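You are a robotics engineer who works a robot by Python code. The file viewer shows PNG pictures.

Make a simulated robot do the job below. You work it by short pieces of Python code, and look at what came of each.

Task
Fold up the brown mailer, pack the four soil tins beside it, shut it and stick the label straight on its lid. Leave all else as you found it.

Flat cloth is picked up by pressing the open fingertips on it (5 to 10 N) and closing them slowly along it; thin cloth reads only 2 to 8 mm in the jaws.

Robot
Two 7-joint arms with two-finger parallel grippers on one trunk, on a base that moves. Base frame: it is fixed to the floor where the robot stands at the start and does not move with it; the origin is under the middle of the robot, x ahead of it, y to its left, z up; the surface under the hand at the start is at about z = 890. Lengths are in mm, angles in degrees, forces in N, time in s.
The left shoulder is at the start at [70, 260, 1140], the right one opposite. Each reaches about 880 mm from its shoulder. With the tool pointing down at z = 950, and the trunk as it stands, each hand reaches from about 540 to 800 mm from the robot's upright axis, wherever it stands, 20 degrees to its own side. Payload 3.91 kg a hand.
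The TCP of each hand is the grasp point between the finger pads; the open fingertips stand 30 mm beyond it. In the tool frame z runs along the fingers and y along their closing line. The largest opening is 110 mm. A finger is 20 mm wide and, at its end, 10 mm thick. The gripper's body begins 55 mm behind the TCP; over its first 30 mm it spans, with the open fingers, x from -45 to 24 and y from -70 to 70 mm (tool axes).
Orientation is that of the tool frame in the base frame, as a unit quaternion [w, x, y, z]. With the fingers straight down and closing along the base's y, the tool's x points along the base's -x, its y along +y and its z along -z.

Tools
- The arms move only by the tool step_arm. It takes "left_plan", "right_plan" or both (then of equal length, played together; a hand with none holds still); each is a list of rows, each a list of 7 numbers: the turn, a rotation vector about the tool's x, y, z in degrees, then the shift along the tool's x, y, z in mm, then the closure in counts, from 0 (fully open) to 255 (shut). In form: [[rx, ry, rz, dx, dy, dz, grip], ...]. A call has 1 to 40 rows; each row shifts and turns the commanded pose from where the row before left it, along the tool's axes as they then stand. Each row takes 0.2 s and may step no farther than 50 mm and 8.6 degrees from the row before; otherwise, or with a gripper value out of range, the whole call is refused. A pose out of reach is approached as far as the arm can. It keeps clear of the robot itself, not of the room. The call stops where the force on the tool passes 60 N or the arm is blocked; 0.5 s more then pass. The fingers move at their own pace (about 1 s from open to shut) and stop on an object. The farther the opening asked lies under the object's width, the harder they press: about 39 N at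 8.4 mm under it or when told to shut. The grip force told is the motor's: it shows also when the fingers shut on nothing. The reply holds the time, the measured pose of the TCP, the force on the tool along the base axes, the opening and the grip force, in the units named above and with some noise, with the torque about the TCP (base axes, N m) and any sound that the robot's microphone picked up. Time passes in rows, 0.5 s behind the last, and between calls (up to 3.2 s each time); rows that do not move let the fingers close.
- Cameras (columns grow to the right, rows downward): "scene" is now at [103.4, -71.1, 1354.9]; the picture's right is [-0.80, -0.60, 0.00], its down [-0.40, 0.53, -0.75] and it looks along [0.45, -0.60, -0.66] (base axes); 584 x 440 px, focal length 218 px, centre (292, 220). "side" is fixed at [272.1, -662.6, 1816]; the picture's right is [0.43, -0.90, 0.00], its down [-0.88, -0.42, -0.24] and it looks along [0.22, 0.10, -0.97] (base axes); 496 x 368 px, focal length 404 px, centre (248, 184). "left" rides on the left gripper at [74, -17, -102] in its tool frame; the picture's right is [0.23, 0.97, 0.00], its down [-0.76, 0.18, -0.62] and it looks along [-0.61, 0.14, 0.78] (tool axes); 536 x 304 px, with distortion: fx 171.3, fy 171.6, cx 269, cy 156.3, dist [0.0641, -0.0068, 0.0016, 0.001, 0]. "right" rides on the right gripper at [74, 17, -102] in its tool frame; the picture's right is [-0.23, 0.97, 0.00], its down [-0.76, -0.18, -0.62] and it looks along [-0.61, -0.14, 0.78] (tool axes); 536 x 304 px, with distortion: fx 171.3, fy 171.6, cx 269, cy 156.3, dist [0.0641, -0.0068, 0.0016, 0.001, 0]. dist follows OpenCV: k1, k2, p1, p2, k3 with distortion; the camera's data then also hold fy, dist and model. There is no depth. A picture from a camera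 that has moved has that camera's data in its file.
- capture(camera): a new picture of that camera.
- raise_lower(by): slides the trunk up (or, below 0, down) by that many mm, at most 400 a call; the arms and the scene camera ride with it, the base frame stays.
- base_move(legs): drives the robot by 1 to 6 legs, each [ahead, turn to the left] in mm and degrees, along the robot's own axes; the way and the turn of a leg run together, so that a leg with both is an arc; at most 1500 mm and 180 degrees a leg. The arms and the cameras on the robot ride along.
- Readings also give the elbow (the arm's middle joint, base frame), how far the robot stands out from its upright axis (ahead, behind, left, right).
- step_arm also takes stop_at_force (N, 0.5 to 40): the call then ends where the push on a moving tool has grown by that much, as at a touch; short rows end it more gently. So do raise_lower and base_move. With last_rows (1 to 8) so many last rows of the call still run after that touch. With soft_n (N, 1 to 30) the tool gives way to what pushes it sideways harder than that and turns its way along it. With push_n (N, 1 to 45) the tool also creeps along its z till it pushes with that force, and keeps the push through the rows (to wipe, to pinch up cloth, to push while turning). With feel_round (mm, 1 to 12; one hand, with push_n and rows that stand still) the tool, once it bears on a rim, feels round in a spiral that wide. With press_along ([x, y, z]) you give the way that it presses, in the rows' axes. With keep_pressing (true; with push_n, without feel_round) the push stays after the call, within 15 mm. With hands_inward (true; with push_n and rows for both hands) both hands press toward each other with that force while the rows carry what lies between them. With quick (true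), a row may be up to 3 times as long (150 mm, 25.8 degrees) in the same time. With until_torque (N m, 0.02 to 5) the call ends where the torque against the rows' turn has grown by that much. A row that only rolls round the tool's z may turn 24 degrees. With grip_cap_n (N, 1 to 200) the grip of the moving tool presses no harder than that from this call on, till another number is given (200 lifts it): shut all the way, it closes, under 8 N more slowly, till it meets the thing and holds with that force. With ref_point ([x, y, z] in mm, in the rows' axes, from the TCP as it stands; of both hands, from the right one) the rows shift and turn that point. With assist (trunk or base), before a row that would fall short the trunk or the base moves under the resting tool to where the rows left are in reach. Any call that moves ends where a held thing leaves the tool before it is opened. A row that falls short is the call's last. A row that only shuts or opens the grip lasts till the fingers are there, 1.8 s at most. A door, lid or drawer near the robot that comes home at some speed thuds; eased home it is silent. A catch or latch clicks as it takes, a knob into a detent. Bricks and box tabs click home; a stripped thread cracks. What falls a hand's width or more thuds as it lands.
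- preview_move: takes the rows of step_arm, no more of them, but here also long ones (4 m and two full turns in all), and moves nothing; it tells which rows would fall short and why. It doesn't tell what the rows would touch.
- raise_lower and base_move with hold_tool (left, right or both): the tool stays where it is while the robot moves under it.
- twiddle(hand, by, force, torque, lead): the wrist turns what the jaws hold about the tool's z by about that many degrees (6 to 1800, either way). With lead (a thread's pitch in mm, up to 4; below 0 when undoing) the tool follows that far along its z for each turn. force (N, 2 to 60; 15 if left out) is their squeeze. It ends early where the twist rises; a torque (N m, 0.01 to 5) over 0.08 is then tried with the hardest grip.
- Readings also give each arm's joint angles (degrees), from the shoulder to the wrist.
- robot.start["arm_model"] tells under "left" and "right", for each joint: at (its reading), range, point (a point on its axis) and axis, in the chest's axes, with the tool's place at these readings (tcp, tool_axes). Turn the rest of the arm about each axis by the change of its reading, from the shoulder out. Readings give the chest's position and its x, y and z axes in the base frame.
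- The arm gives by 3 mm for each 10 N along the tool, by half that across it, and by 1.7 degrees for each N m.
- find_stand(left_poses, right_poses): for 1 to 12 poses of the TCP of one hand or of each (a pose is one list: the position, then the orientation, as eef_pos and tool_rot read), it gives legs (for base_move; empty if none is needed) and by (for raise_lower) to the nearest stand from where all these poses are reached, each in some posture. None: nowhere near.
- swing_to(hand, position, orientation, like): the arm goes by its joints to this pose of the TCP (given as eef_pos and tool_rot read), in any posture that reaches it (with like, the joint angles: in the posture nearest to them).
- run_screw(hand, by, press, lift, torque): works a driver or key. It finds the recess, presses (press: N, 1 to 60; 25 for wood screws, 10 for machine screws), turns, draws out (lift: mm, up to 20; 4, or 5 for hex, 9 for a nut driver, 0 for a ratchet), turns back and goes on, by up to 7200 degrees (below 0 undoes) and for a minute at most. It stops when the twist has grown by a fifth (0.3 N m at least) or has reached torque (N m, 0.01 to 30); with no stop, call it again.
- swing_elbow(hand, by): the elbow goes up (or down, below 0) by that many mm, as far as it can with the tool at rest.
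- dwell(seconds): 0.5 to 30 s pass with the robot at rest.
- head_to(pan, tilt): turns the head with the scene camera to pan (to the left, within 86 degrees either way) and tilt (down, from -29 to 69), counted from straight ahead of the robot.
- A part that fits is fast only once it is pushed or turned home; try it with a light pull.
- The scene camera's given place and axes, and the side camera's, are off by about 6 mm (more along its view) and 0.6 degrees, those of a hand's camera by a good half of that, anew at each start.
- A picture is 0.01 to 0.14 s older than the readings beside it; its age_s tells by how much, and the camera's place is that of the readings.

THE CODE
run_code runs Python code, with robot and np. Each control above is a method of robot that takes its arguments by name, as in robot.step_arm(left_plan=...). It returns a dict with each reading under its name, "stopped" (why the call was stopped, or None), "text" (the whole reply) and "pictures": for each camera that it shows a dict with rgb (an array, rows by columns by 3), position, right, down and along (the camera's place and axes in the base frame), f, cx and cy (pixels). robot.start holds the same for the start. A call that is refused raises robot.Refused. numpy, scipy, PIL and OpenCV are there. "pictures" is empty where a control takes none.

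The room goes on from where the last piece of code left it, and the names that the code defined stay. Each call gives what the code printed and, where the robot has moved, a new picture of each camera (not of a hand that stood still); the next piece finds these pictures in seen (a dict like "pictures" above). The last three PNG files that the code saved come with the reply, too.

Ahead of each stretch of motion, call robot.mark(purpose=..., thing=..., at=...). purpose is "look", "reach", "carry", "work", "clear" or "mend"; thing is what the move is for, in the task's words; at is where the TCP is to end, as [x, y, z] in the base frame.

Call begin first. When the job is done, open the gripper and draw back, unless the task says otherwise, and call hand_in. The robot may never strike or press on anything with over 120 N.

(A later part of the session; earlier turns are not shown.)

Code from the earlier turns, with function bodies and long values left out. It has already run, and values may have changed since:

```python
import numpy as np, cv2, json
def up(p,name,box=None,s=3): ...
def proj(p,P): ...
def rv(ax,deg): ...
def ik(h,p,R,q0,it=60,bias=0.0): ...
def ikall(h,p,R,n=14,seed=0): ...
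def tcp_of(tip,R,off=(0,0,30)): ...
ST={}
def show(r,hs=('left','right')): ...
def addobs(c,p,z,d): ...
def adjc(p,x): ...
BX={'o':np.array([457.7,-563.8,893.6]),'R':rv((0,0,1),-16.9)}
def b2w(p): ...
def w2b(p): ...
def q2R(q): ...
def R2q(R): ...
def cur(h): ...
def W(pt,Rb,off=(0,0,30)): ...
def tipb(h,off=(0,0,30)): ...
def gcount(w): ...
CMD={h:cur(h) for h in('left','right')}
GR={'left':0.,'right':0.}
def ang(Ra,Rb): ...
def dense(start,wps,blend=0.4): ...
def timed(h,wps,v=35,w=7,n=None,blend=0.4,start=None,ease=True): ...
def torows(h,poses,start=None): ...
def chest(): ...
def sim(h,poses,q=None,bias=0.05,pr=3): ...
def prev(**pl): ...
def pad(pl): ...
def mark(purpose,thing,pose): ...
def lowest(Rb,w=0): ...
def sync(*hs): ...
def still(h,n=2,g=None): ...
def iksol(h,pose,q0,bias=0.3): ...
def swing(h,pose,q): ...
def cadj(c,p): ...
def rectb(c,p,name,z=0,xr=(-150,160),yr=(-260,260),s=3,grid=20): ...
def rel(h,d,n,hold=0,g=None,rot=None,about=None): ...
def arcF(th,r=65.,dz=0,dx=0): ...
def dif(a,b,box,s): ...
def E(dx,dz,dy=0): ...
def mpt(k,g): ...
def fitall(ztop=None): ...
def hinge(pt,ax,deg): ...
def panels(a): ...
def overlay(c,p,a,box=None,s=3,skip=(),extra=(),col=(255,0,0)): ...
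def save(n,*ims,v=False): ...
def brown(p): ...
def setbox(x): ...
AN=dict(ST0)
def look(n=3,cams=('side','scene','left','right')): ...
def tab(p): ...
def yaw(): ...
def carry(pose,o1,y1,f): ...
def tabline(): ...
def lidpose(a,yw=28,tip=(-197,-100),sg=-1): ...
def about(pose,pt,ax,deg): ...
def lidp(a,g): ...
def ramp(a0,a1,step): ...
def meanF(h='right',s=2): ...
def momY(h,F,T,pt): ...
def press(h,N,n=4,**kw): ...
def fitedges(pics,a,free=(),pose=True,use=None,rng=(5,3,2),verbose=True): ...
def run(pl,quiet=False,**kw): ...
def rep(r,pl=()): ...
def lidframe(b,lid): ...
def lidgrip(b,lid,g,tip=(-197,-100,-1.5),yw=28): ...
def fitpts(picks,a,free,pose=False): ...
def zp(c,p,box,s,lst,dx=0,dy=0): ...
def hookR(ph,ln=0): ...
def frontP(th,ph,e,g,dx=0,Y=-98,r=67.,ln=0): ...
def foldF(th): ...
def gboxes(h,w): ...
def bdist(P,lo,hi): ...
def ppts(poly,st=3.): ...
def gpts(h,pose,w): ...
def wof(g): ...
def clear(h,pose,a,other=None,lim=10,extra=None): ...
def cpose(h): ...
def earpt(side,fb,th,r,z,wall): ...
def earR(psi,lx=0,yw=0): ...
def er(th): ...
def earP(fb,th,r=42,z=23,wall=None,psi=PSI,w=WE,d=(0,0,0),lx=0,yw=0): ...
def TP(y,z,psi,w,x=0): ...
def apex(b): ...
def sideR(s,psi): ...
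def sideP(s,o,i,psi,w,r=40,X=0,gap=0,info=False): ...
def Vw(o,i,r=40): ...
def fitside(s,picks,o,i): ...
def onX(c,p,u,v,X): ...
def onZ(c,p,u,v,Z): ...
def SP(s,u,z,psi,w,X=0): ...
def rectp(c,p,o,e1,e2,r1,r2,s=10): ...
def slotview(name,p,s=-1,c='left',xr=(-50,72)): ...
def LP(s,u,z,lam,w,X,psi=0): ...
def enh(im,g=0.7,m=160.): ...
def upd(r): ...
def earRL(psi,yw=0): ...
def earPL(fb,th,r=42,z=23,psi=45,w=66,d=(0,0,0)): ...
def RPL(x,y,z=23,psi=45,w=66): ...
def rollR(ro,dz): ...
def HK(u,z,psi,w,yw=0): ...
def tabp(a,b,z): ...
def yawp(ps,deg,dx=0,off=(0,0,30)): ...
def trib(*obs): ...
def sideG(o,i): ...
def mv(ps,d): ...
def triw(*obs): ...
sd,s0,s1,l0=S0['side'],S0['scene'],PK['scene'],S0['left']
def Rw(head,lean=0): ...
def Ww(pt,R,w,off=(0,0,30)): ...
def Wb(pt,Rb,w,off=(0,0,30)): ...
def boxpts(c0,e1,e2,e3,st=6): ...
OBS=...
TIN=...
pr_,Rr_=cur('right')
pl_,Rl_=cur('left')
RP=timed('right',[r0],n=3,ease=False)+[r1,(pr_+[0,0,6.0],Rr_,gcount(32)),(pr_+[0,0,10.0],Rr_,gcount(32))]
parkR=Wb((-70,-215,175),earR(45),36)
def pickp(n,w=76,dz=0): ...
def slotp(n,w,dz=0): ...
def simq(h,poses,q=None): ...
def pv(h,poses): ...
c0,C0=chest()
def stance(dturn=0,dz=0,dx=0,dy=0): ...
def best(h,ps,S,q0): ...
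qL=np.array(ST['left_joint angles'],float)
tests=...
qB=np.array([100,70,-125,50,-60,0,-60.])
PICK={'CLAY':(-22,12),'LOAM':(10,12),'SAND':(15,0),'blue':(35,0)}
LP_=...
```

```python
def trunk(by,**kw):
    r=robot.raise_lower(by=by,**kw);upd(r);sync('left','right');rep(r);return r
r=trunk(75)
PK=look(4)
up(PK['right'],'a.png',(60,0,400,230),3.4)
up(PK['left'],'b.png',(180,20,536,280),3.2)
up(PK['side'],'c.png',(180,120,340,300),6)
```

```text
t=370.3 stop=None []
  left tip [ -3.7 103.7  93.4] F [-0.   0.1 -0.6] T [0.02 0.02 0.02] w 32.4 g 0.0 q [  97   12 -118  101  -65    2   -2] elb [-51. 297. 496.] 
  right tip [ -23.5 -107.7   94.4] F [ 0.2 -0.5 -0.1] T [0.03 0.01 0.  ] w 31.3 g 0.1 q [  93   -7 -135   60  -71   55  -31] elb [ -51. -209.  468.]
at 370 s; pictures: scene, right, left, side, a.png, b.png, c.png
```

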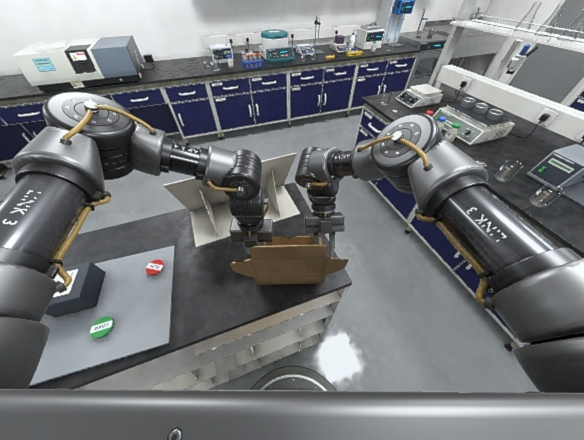

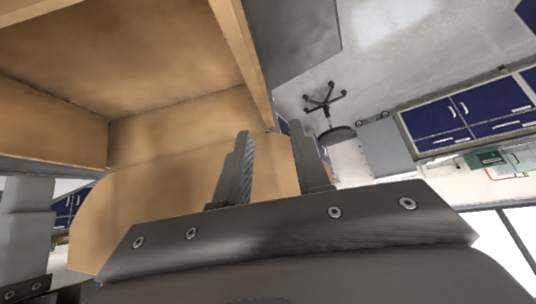

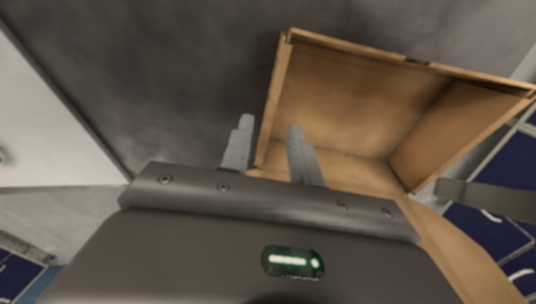

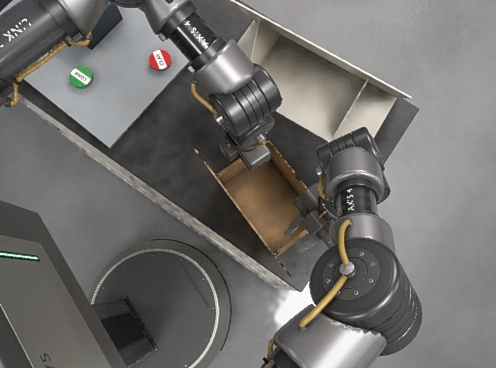

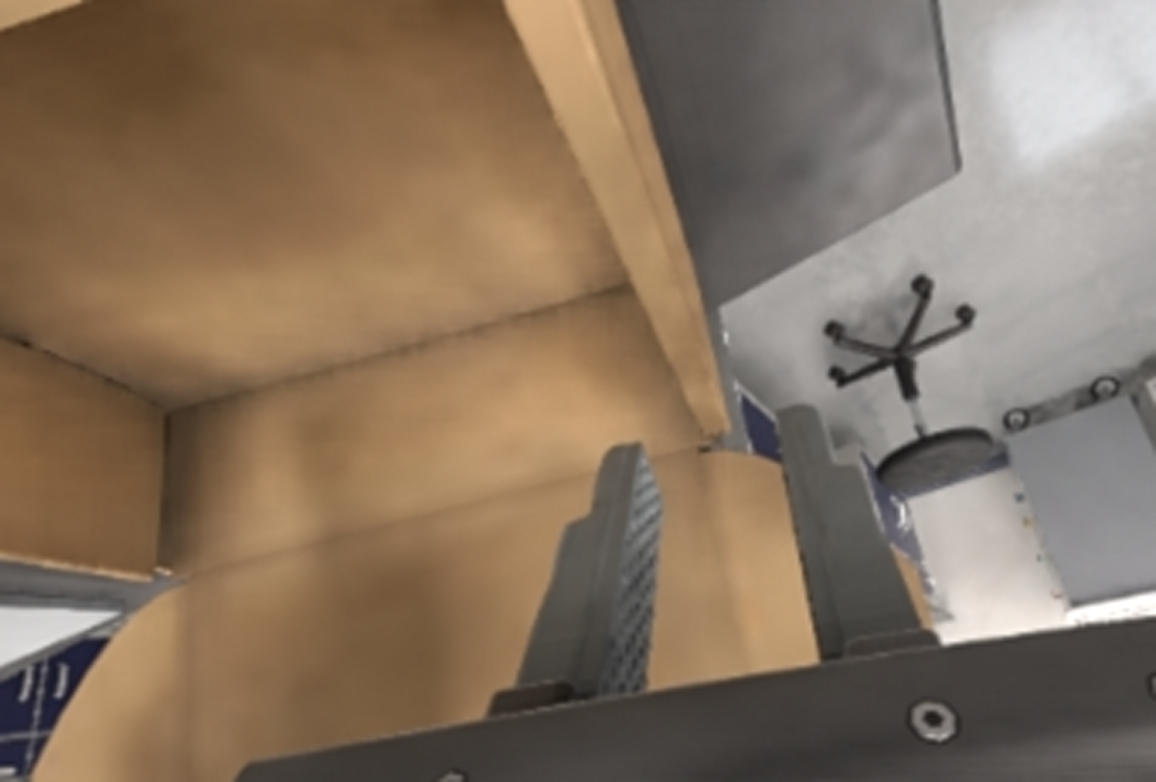

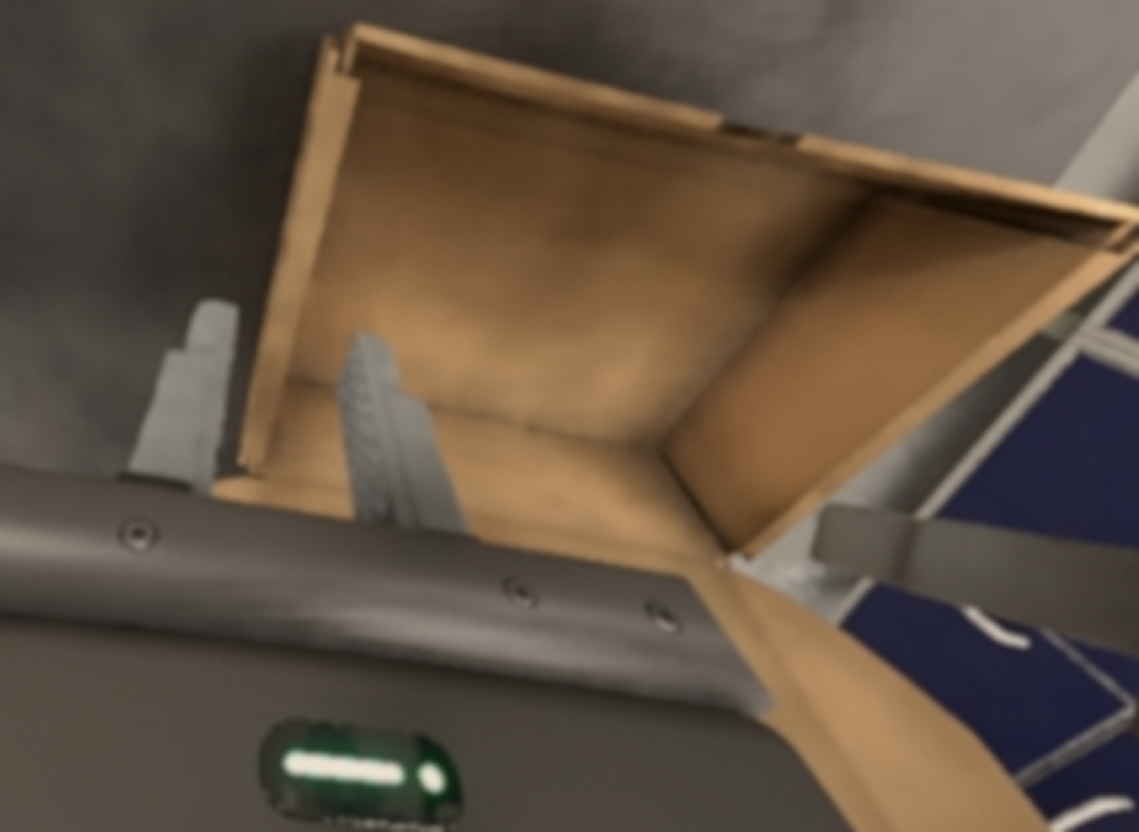

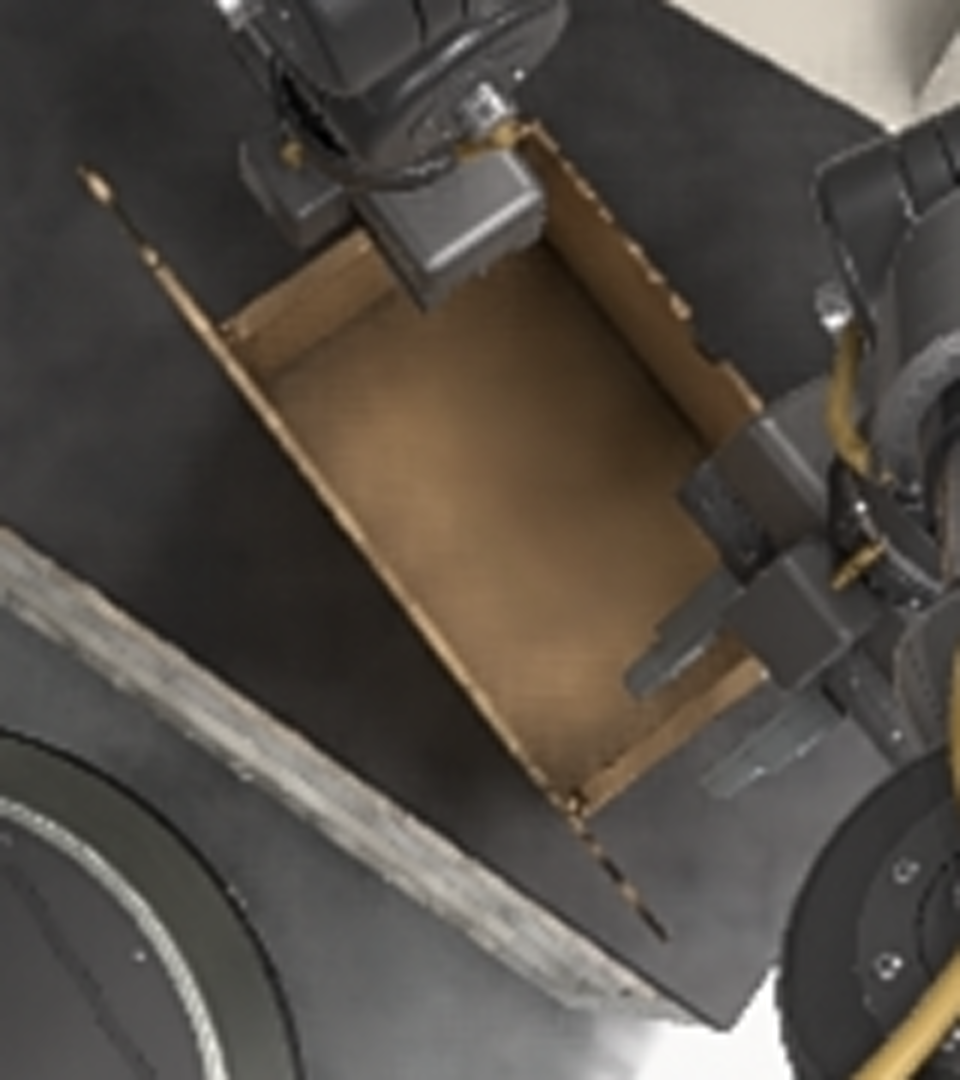

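```python
sk=('eFL','eFR','eBL','eBR')
save('a.png',overlay('side',PK['side'],AN,(180,120,340,300),6,skip=sk))
save('b.png',overlay('right',PK['right'],AN,(0,0,400,300),3,skip=sk))
save('c.png',overlay('left',PK['left'],AN,(220,10,536,300),3.4,skip=sk))
```

```text
at 370 s; pictures: a.png, b.png, c.png
```

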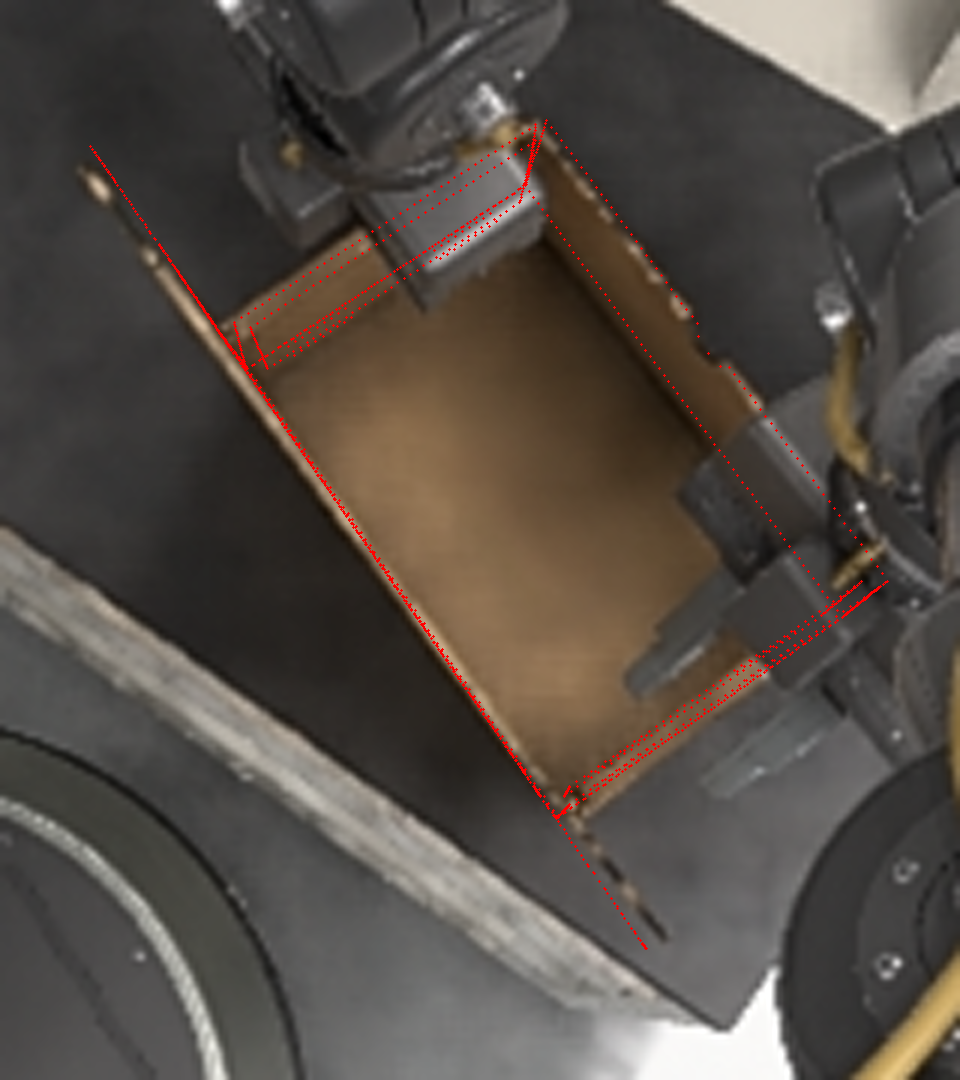

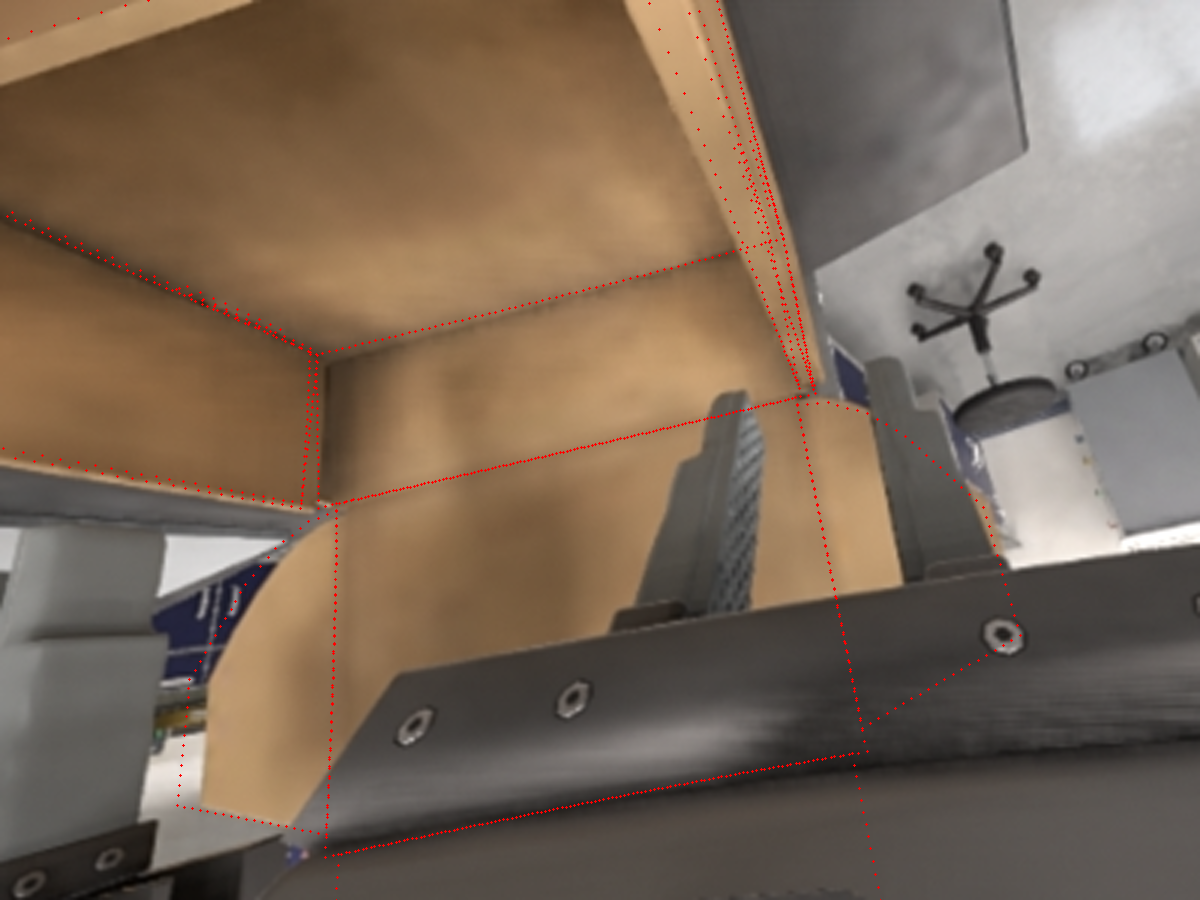

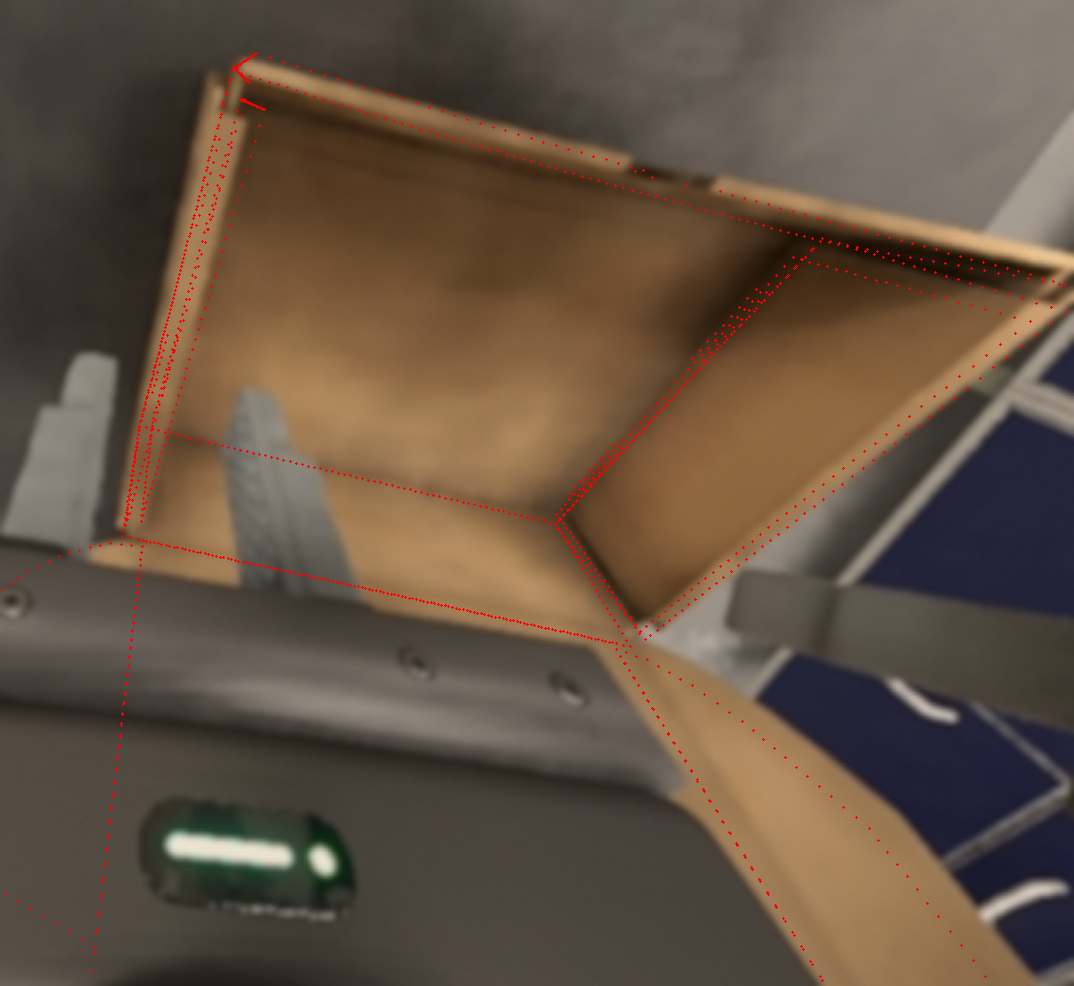

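```python
pickC=pickp('CLAY');preC=(pickC[0]+[0,0,55],pickC[1],pickC[2])
RA=timed('right',[Wb((-12,-135,112),Rw(0,28),32),Wb((-10,-210,150),earR(25,0,40),36),parkR],v=32,w=7)
LA=timed('left',[Wb((0,150,104),Rw(1,5),40),Wb((-4,290,104),Rw(4,12),76),preC],v=36,w=7)
print(len(RA),len(LA))
for i in range(0,max(len(RA),len(LA))):
    a=RA[min(i,len(RA)-1)];b=LA[min(i,len(LA)-1)]
    cr,cl=clear('right',a,AN,b,15,OBS),clear('left',b,AN,None,15,OBS)
    if cr or cl:print(i,cr,cl)
pp=pad({'left':LA,'right':RA});t=prev(**pp)['text']
if 'every row' in t:
    mark('reach','soil tin (red, CLAY)',pickC)
    r=run(pp);PK=look(4)
    up(PK['left'],'a.png',(120,0,420,220),4)
```

```text
17 12
every row is in reach
t=374.2 stop=None []
  left tip [-20.6 449.9  66.2] F [0.7 0.3 0.4] T [ 0.01  0.03 -0.04] w 76.1 g 0.1 q [  95   50 -125   84  -68   14  -49] elb [-161.  520.  472.]  err [0.6 0.5 1.3] 0.4deg
  right tip [ -71.2 -215.9  176.7] F [0.8 0.9 0.4] T [ 0.02  0.   -0.02] w 35.7 g 0.0 q [ 80  63 -93 122 -44  14  59] elb [-234. -599.  433.]  err [-1.2 -0.8  1.8] 0.4deg
at 374 s; pictures: scene, right, left, side, a.png
```

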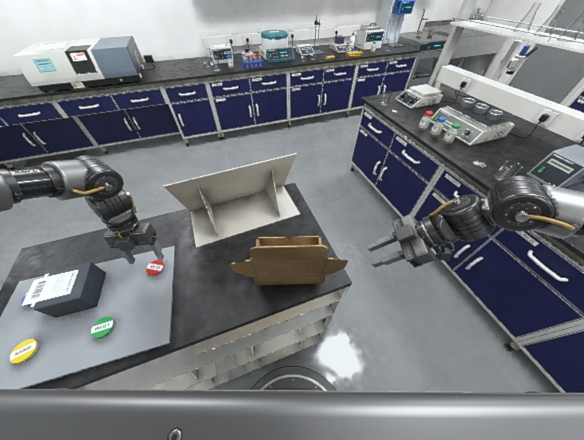

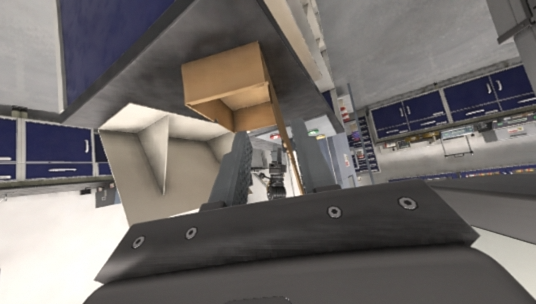

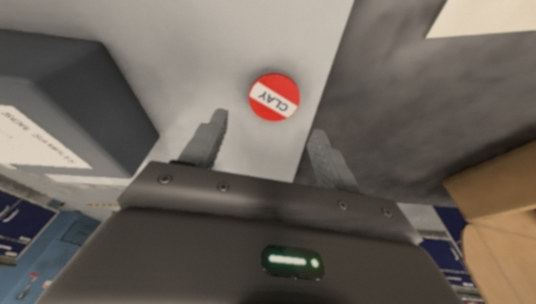

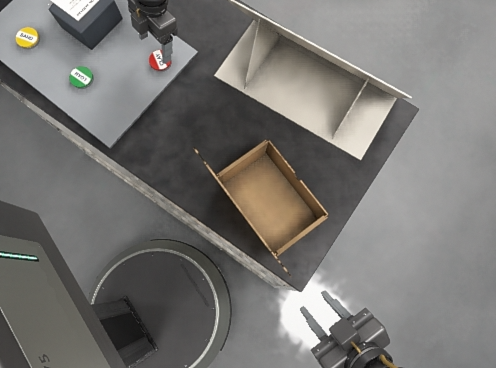

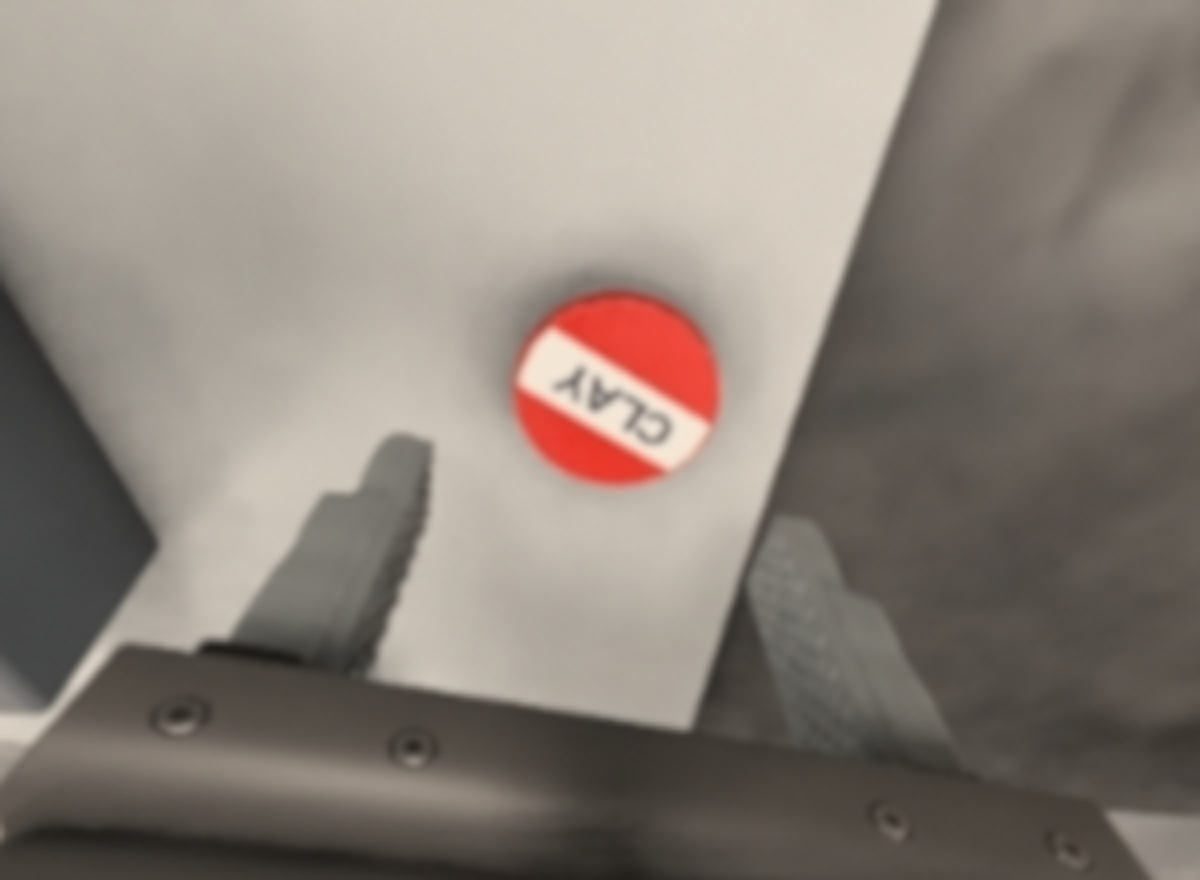

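```python
def tinfit(c,p,P0,z=911,col=None):
    "circle through the outline of the coloured lid on plane z"
    q=cadj(c,p);s=4;R=42
    X,Y=np.meshgrid(np.arange(-R,R,1/s),np.arange(-R,R,1/s));uv=proj(q,np.c_[P0[0]+X.ravel(),P0[1]+Y.ravel(),np.full(X.size,z)]).reshape(X.shape+(2,)).astype(np.float32)
    im=cv2.remap(p['rgb'],uv[...,0]-.5,uv[...,1]-.5,cv2.INTER_CUBIC).astype(float)
    sat=im.max(2)-im.min(2);bg=np.median(sat);hi=np.percentile(sat,93);m=(sat>(bg+hi)/2).astype(np.uint8)
    cs=[k for k in cv2.findContours(m,cv2.RETR_EXTERNAL,cv2.CHAIN_APPROX_NONE)[0] if cv2.contourArea(k)>1500]
    pts=np.vstack(cs)[:,0,:]/s-R;hull=cv2.convexHull(pts.astype(np.float32))[:,0,:]
    x=np.r_[hull.mean(0),28.]
    from scipy.optimize import least_squares
    x=least_squares(lambda x:np.linalg.norm(hull-x[:2],axis=1)-x[2],x,loss='soft_l1',f_scale=.3).x
    return np.r_[P0[:2]+x[:2],z].round(1),round(2*x[2],1)
for z in(908,911,914):print(z,tinfit('left',PK['left'],TIN['CLAY'],z),tinfit('side',sd,TIN['CLAY'],z),tinfit('scene',PK['scene'],TIN['CLAY'],z))
for n in('LOAM','SAND'):print(n,tinfit('side',PK['side'],TIN[n]),tinfit('scene',PK['scene'],TIN[n]))
up(PK['scene'],'a.png',(0,230,140,380),8)
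save('b.png',overlay('side',PK['side'],AN,(180,120,340,300),6,skip=sk))
save('c.png',overlay('right',PK['right'],AN,(160,20,330,200),6,skip=sk))
```

```text
908 (array([ 668.4, -230.5,  908. ]), np.float64(57.2)) (array([ 669.2, -228.8,  908. ]), np.float64(55.6)) (array([ 668. , -231.4,  908. ]), np.float64(54.8))
911 (array([ 670.2, -230.8,  911. ]), np.float64(56.2)) (array([ 667.9, -230.2,  911. ]), np.float64(55.3)) (array([ 665.6, -232.5,  911. ]), np.float64(54.5))
914 (array([ 672. , -231.1,  914. ]), np.float64(55.2)) (array([ 666.5, -231.7,  914. ]), np.float64(55.2)) (array([ 663.2, -233.5,  914. ]), np.float64(54.3))
LOAM (array([541.3, -76.7, 911. ]), np.float64(56.1)) (array([540.9, -79.1, 911. ]), np.float64(55.6))
SAND (array([576.7, 104.6, 911. ]), np.float64(56.0)) (array([575.7, 100.1, 911. ]), np.float64(56.3))
at 374 s; pictures: a.png, b.png, c.png
```

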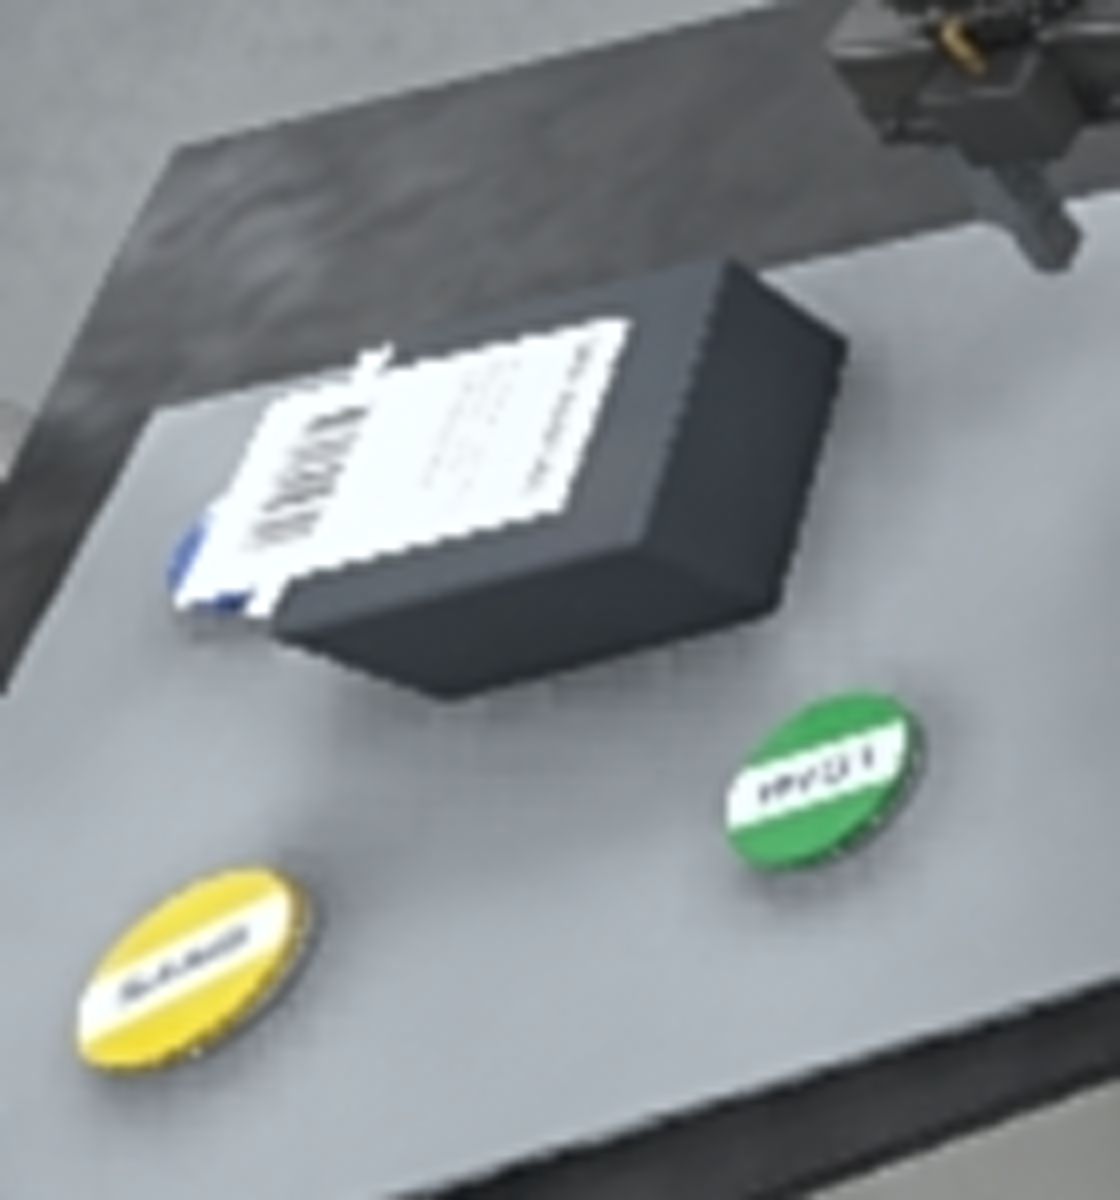

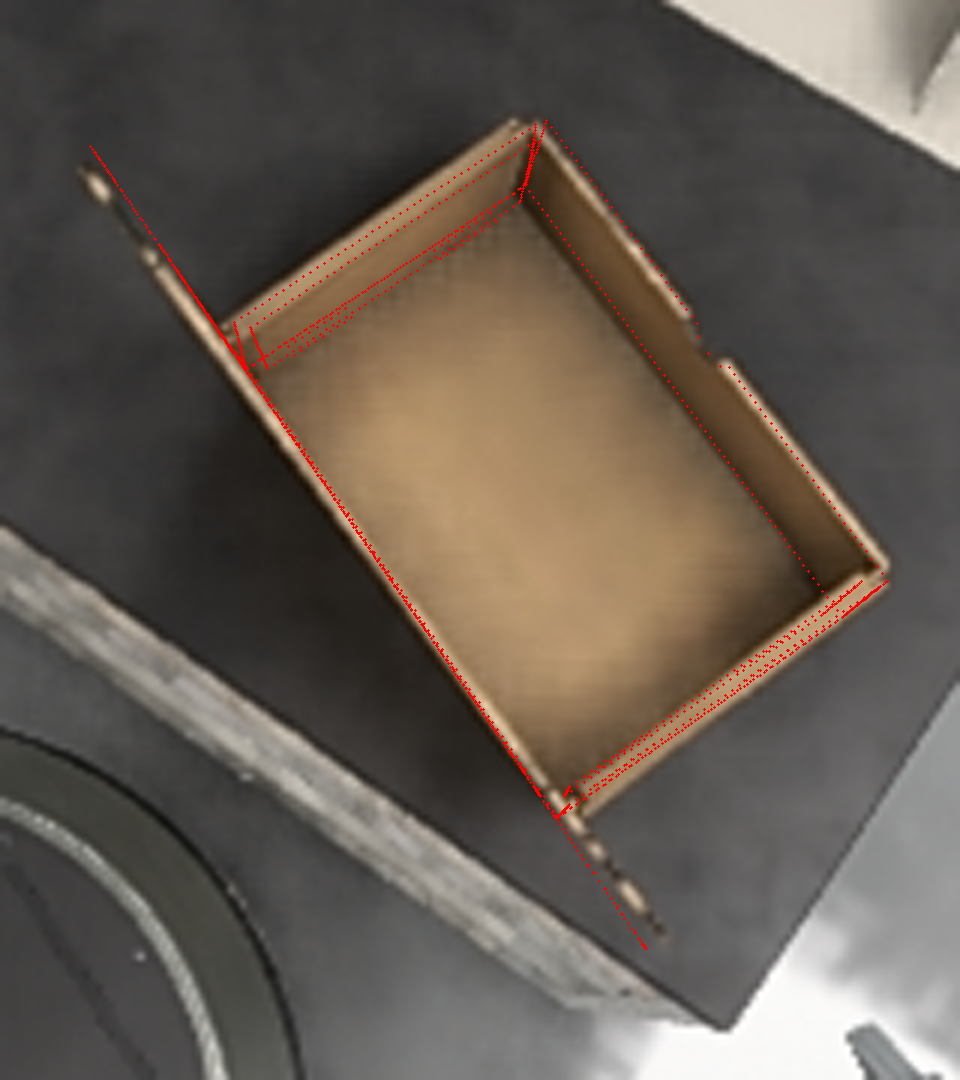

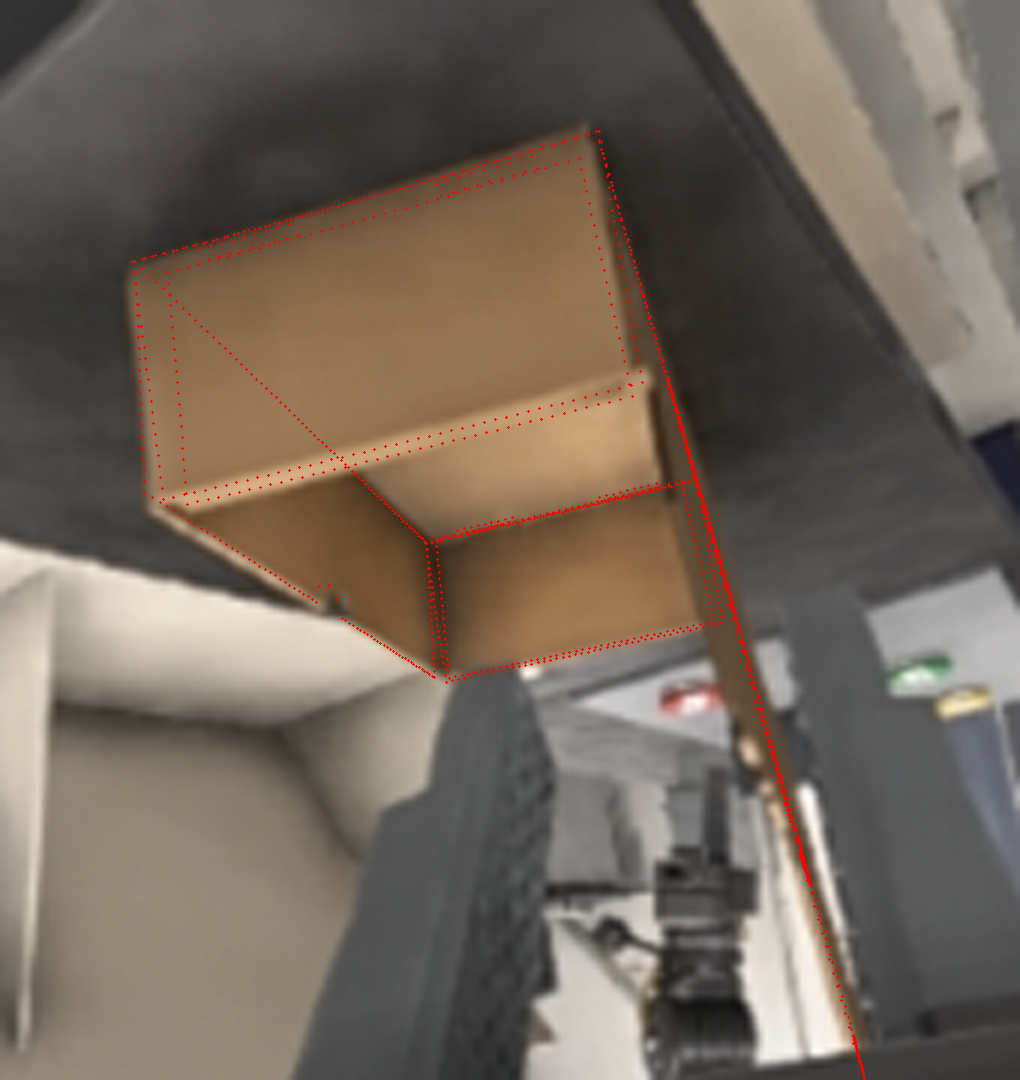

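```python
from scipy.optimize import least_squares
def fitbox(obs,free=(),a=None,pose=True):
    "obs: (cam,pic,u,v,fn(a)->box point)"
    a=dict(a or AN);o0=BX['o'].copy();x0=np.r_[o0[:2],yaw(),[a[k] for k in free]]
    def res(x):
        b=dict(a);b.update(zip(free,x[3:]));xx=x if pose else x0;R=rv((0,0,1),xx[2]);o=np.r_[xx[:2],o0[2]];P=panels(b)
        return np.r_[np.concatenate([proj(cadj(c,p),o+R@np.array(f(P) if callable(f) else f,float))[0]-(u,v) for c,p,u,v,f in obs]),(x-x0)*1e-2]
    s=least_squares(res,x0);a.update({k:round(float(v),1) for k,v in zip(free,s.x[3:])})
    print('pose',s.x[:3].round(2),'was',x0[:3].round(2),{k:a[k] for k in free},'res',s.fun[:2*len(obs)].round(1));return s.x[:3],a
p=PK['side'];f6=lambda u,v:('side',p,180+u/6,120+v/6);g6=lambda u,v:('right',PK['right'],160+u/6,20+v/6)
obs=[f6(513,121)+((67.7,110.5,69),),f6(220,329)+((-67.7,110.5,69),),f6(885,590)+((67.7,-110.5,69),),f6(585,820)+((-67.7,-110.5,69),),
f6(707,340)+(lambda P:(P['f'][2]+P['f'][6])/2+[1.5,0,0],),f6(82,172)+(lambda P:P['dL'][5]-[1.5,0,0],),f6(666,940)+(lambda P:P['dR'][4]-[1.5,0,0],),
g6(127,268)+((67.7,-110.5,0),),g6(588,124)+((-67.7,-110.5,0),),g6(652,372)+((-67.7,-110.5,69),)]
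x,a=fitbox(obs,('f','b'))
setbox(x);AN.update(a)
save('b.png',overlay('side',PK['side'],AN,(180,120,340,300),6,skip=sk))
save('c.png',overlay('scene',PK['scene'],AN,(220,220,360,300),8,skip=sk))
```

```text
pose [ 461.   -629.15  -27.58] was [ 463.44 -631.26  -29.74] {'f': 84.1, 'b': 85.6} res [-0.8 -0.1 -1.  -0.1 -0.5 -0.1 -0.5 -0.2 -0.1 -0.2 -0.3 -1.8 -1.2  0.1
 -0.1 -1.3  0.3 -1.8 -3.1 -0.9]
at 374 s; pictures: b.png, c.png
```

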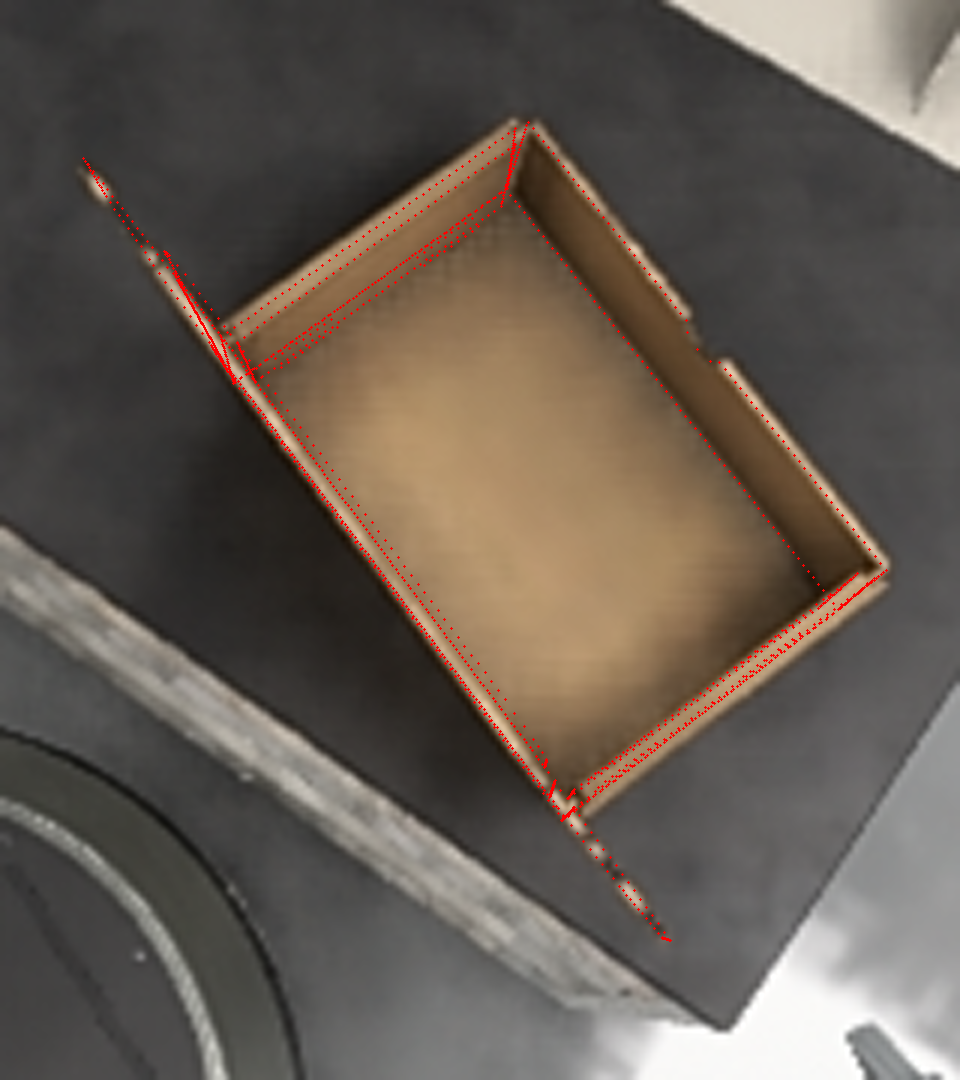

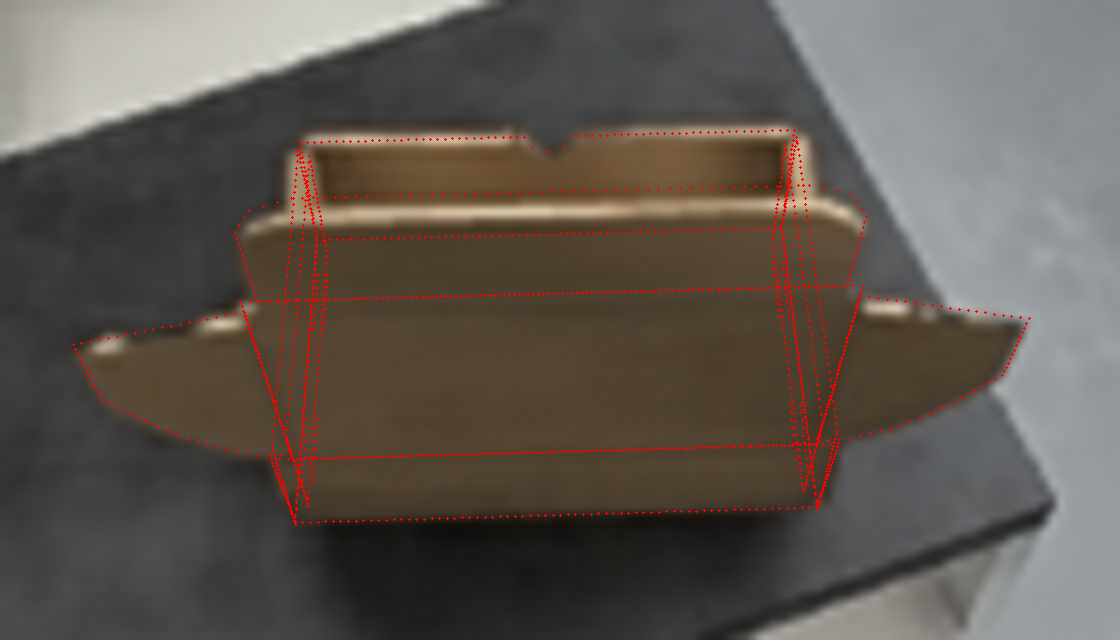

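```python
AN['b']=84.6
TIN['CLAY']=np.array([668.6,-230.8,909.5]);TIN['LOAM']=np.array([541.6,-77.2,910.]);TIN['SAND']=np.array([577.2,103.6,910.])
pk=pickp('CLAY',74,-0.5)
P_=timed('left',[pk],v=22)
r=run({'left':P_+[(pk[0],pk[1],gcount(44))]},grip_cap_n=18)
```

```text
t=377.0 stop=None []
  left tip [  2.3 449.6  10.2] F [-0.   0.4  0.5] T [0.   0.   0.03] w 54.8 g 14.7 q [  87   47 -125   78  -62   13  -51] elb [-128.  512.  437.]  err [2.5 0.3 0.9] 0.4deg
  right tip [ -76.3 -213.8  176.4] F [-1.  -0.3  0.7] T [-0.    0.01 -0.01] w 35.7 g 0.0 q [ 80  63 -93 122 -44  14  59] elb [-251. -590.  434.]
at 377 s; pictures: scene, left, side
```

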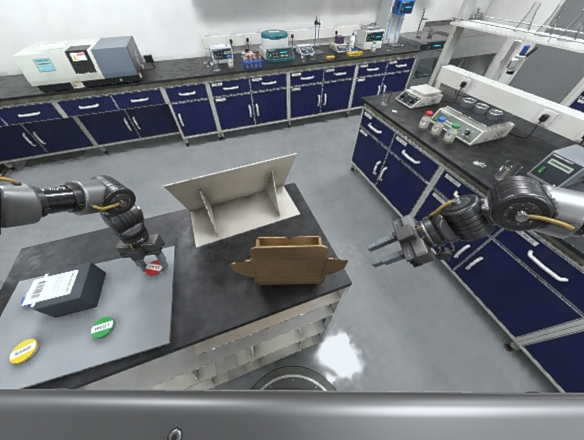

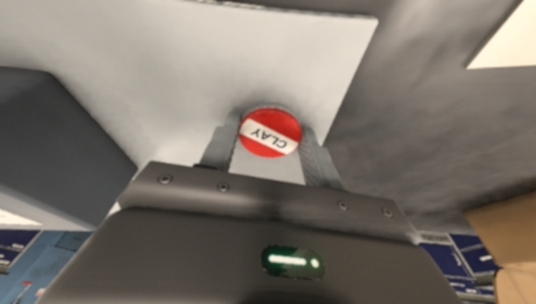

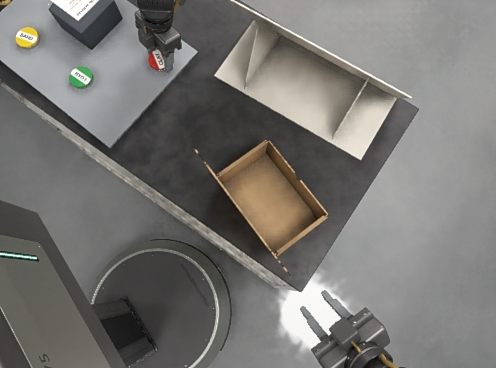

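```python
SLOT={'CLAY':(-31,-46),'LOAM':(-32,34),'SAND':(26,-34),'blue':(26,46)}
def G(ps): return (ps[0],ps[1],GR['left'])
def chk(h,poses,lim=10,other=None,a=None):
    for i,b in enumerate(poses):
        c=clear(h,b,a or AN,other,lim,OBS)
        if c:print(i,w2b(b[0]+30*b[1][:,2]).round(),c)
def carry(n,via):
    ln=PICK[n][1];X,Y=SLOT[n];p0=cpose('left')
    return timed('left',[G(v) for v in via+[Wb((max(X,-10),Y+25,106),Rw(0,ln),55),Wb((X+4 if ln else X,Y,70),Rw(0,ln),55),slotp(n,55,10)]],v=38,w=7)
P_=carry('CLAY',[pickp('CLAY',55,45),Wb((0,300,106),Rw(2,12),55)])
print(len(P_));chk('left',P_,12)
t=prev(left=P_)['text']
if 'every row' in t:
    mark('carry','soil tin (red, CLAY) into the mailer',slotp('CLAY',55))
    r=run({'left':P_+P_[-1:]*2});print(r['text'])
```

```text
19
every row is in reach
t=381.3 stop=None []
  left tip [-29.8 -45.1  14.3] F [0.2 0.5 0. ] T [0.05 0.01 0.02] w 54.8 g 14.8 q [  81  -10 -115   66  -67   13   -9] elb [-50. 154. 404.]  err [ 0.9  0.9 -0.1] 0.4deg
  right tip [ -76.1 -214.1  176.4] F [ 0.2 -0.4 -0.4] T [-0.02 -0.01  0.01] w 35.7 g 0.0 q [ 79  63 -93 121 -44  14  58] elb [-249. -588.  434.] 
t: 381.3
left_eef_pos: [419.0, -658.1, 935.8]
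left_tool_rot: [-0.024, 0.966, -0.237, -0.098]
left_ft_force: [0.4, 0.4, 0.0]
left_mean force: [0.33, -0.48, -0.69]
left_wrist_torque: [0.05, -0.02, 0.02]
left_gripper_width: 54.8
left_gripper_force: 14.8
left_joint angles: [81.4, -10.0, -115.3, 66.3, -66.8, 12.9, -9.4]
left_elbow: [488.0, -469.3, 1296.2]
right_eef_pos: [283.9, -802.0, 1089.8]
right_tool_rot: [0.33, -0.464, 0.799, 0.191]
right_ft_force: [0.0, -0.4, -0.4]
right_mean force: [-0.37, -0.34, 0.26]
right_wrist_torque: [-0.02, 0.0, 0.01]
right_gripper_width: 35.7
right_gripper_force: 0.0
right_joint angles: [79.2, 63.0, -93.3, 121.4, -43.8, 13.7, 58.4]
right_elbow: [-31.8, -1035.5, 1326.0]
left joints allow a turn about the tool's z of: [180.0, -190.0]
trunk travel left (down, up): [-869.0, 71.0]
robot x, y, heading: [26.7, -395.8, -30.0]
stands out: [590.0, 284.0, 326.0, 653.0]
chest position: [27.8, -398.1, 1365.3]
chest axes: [[0.8667, -0.4988, -0.0002], [0.4988, 0.8667, 0.0003], [0.0, -0.0004, 1.0]]
head pan, tilt: [0.0, 49.9]
stops so far: 1, the hardest at 116 N
at 381 s; pictures: scene, left, side
```

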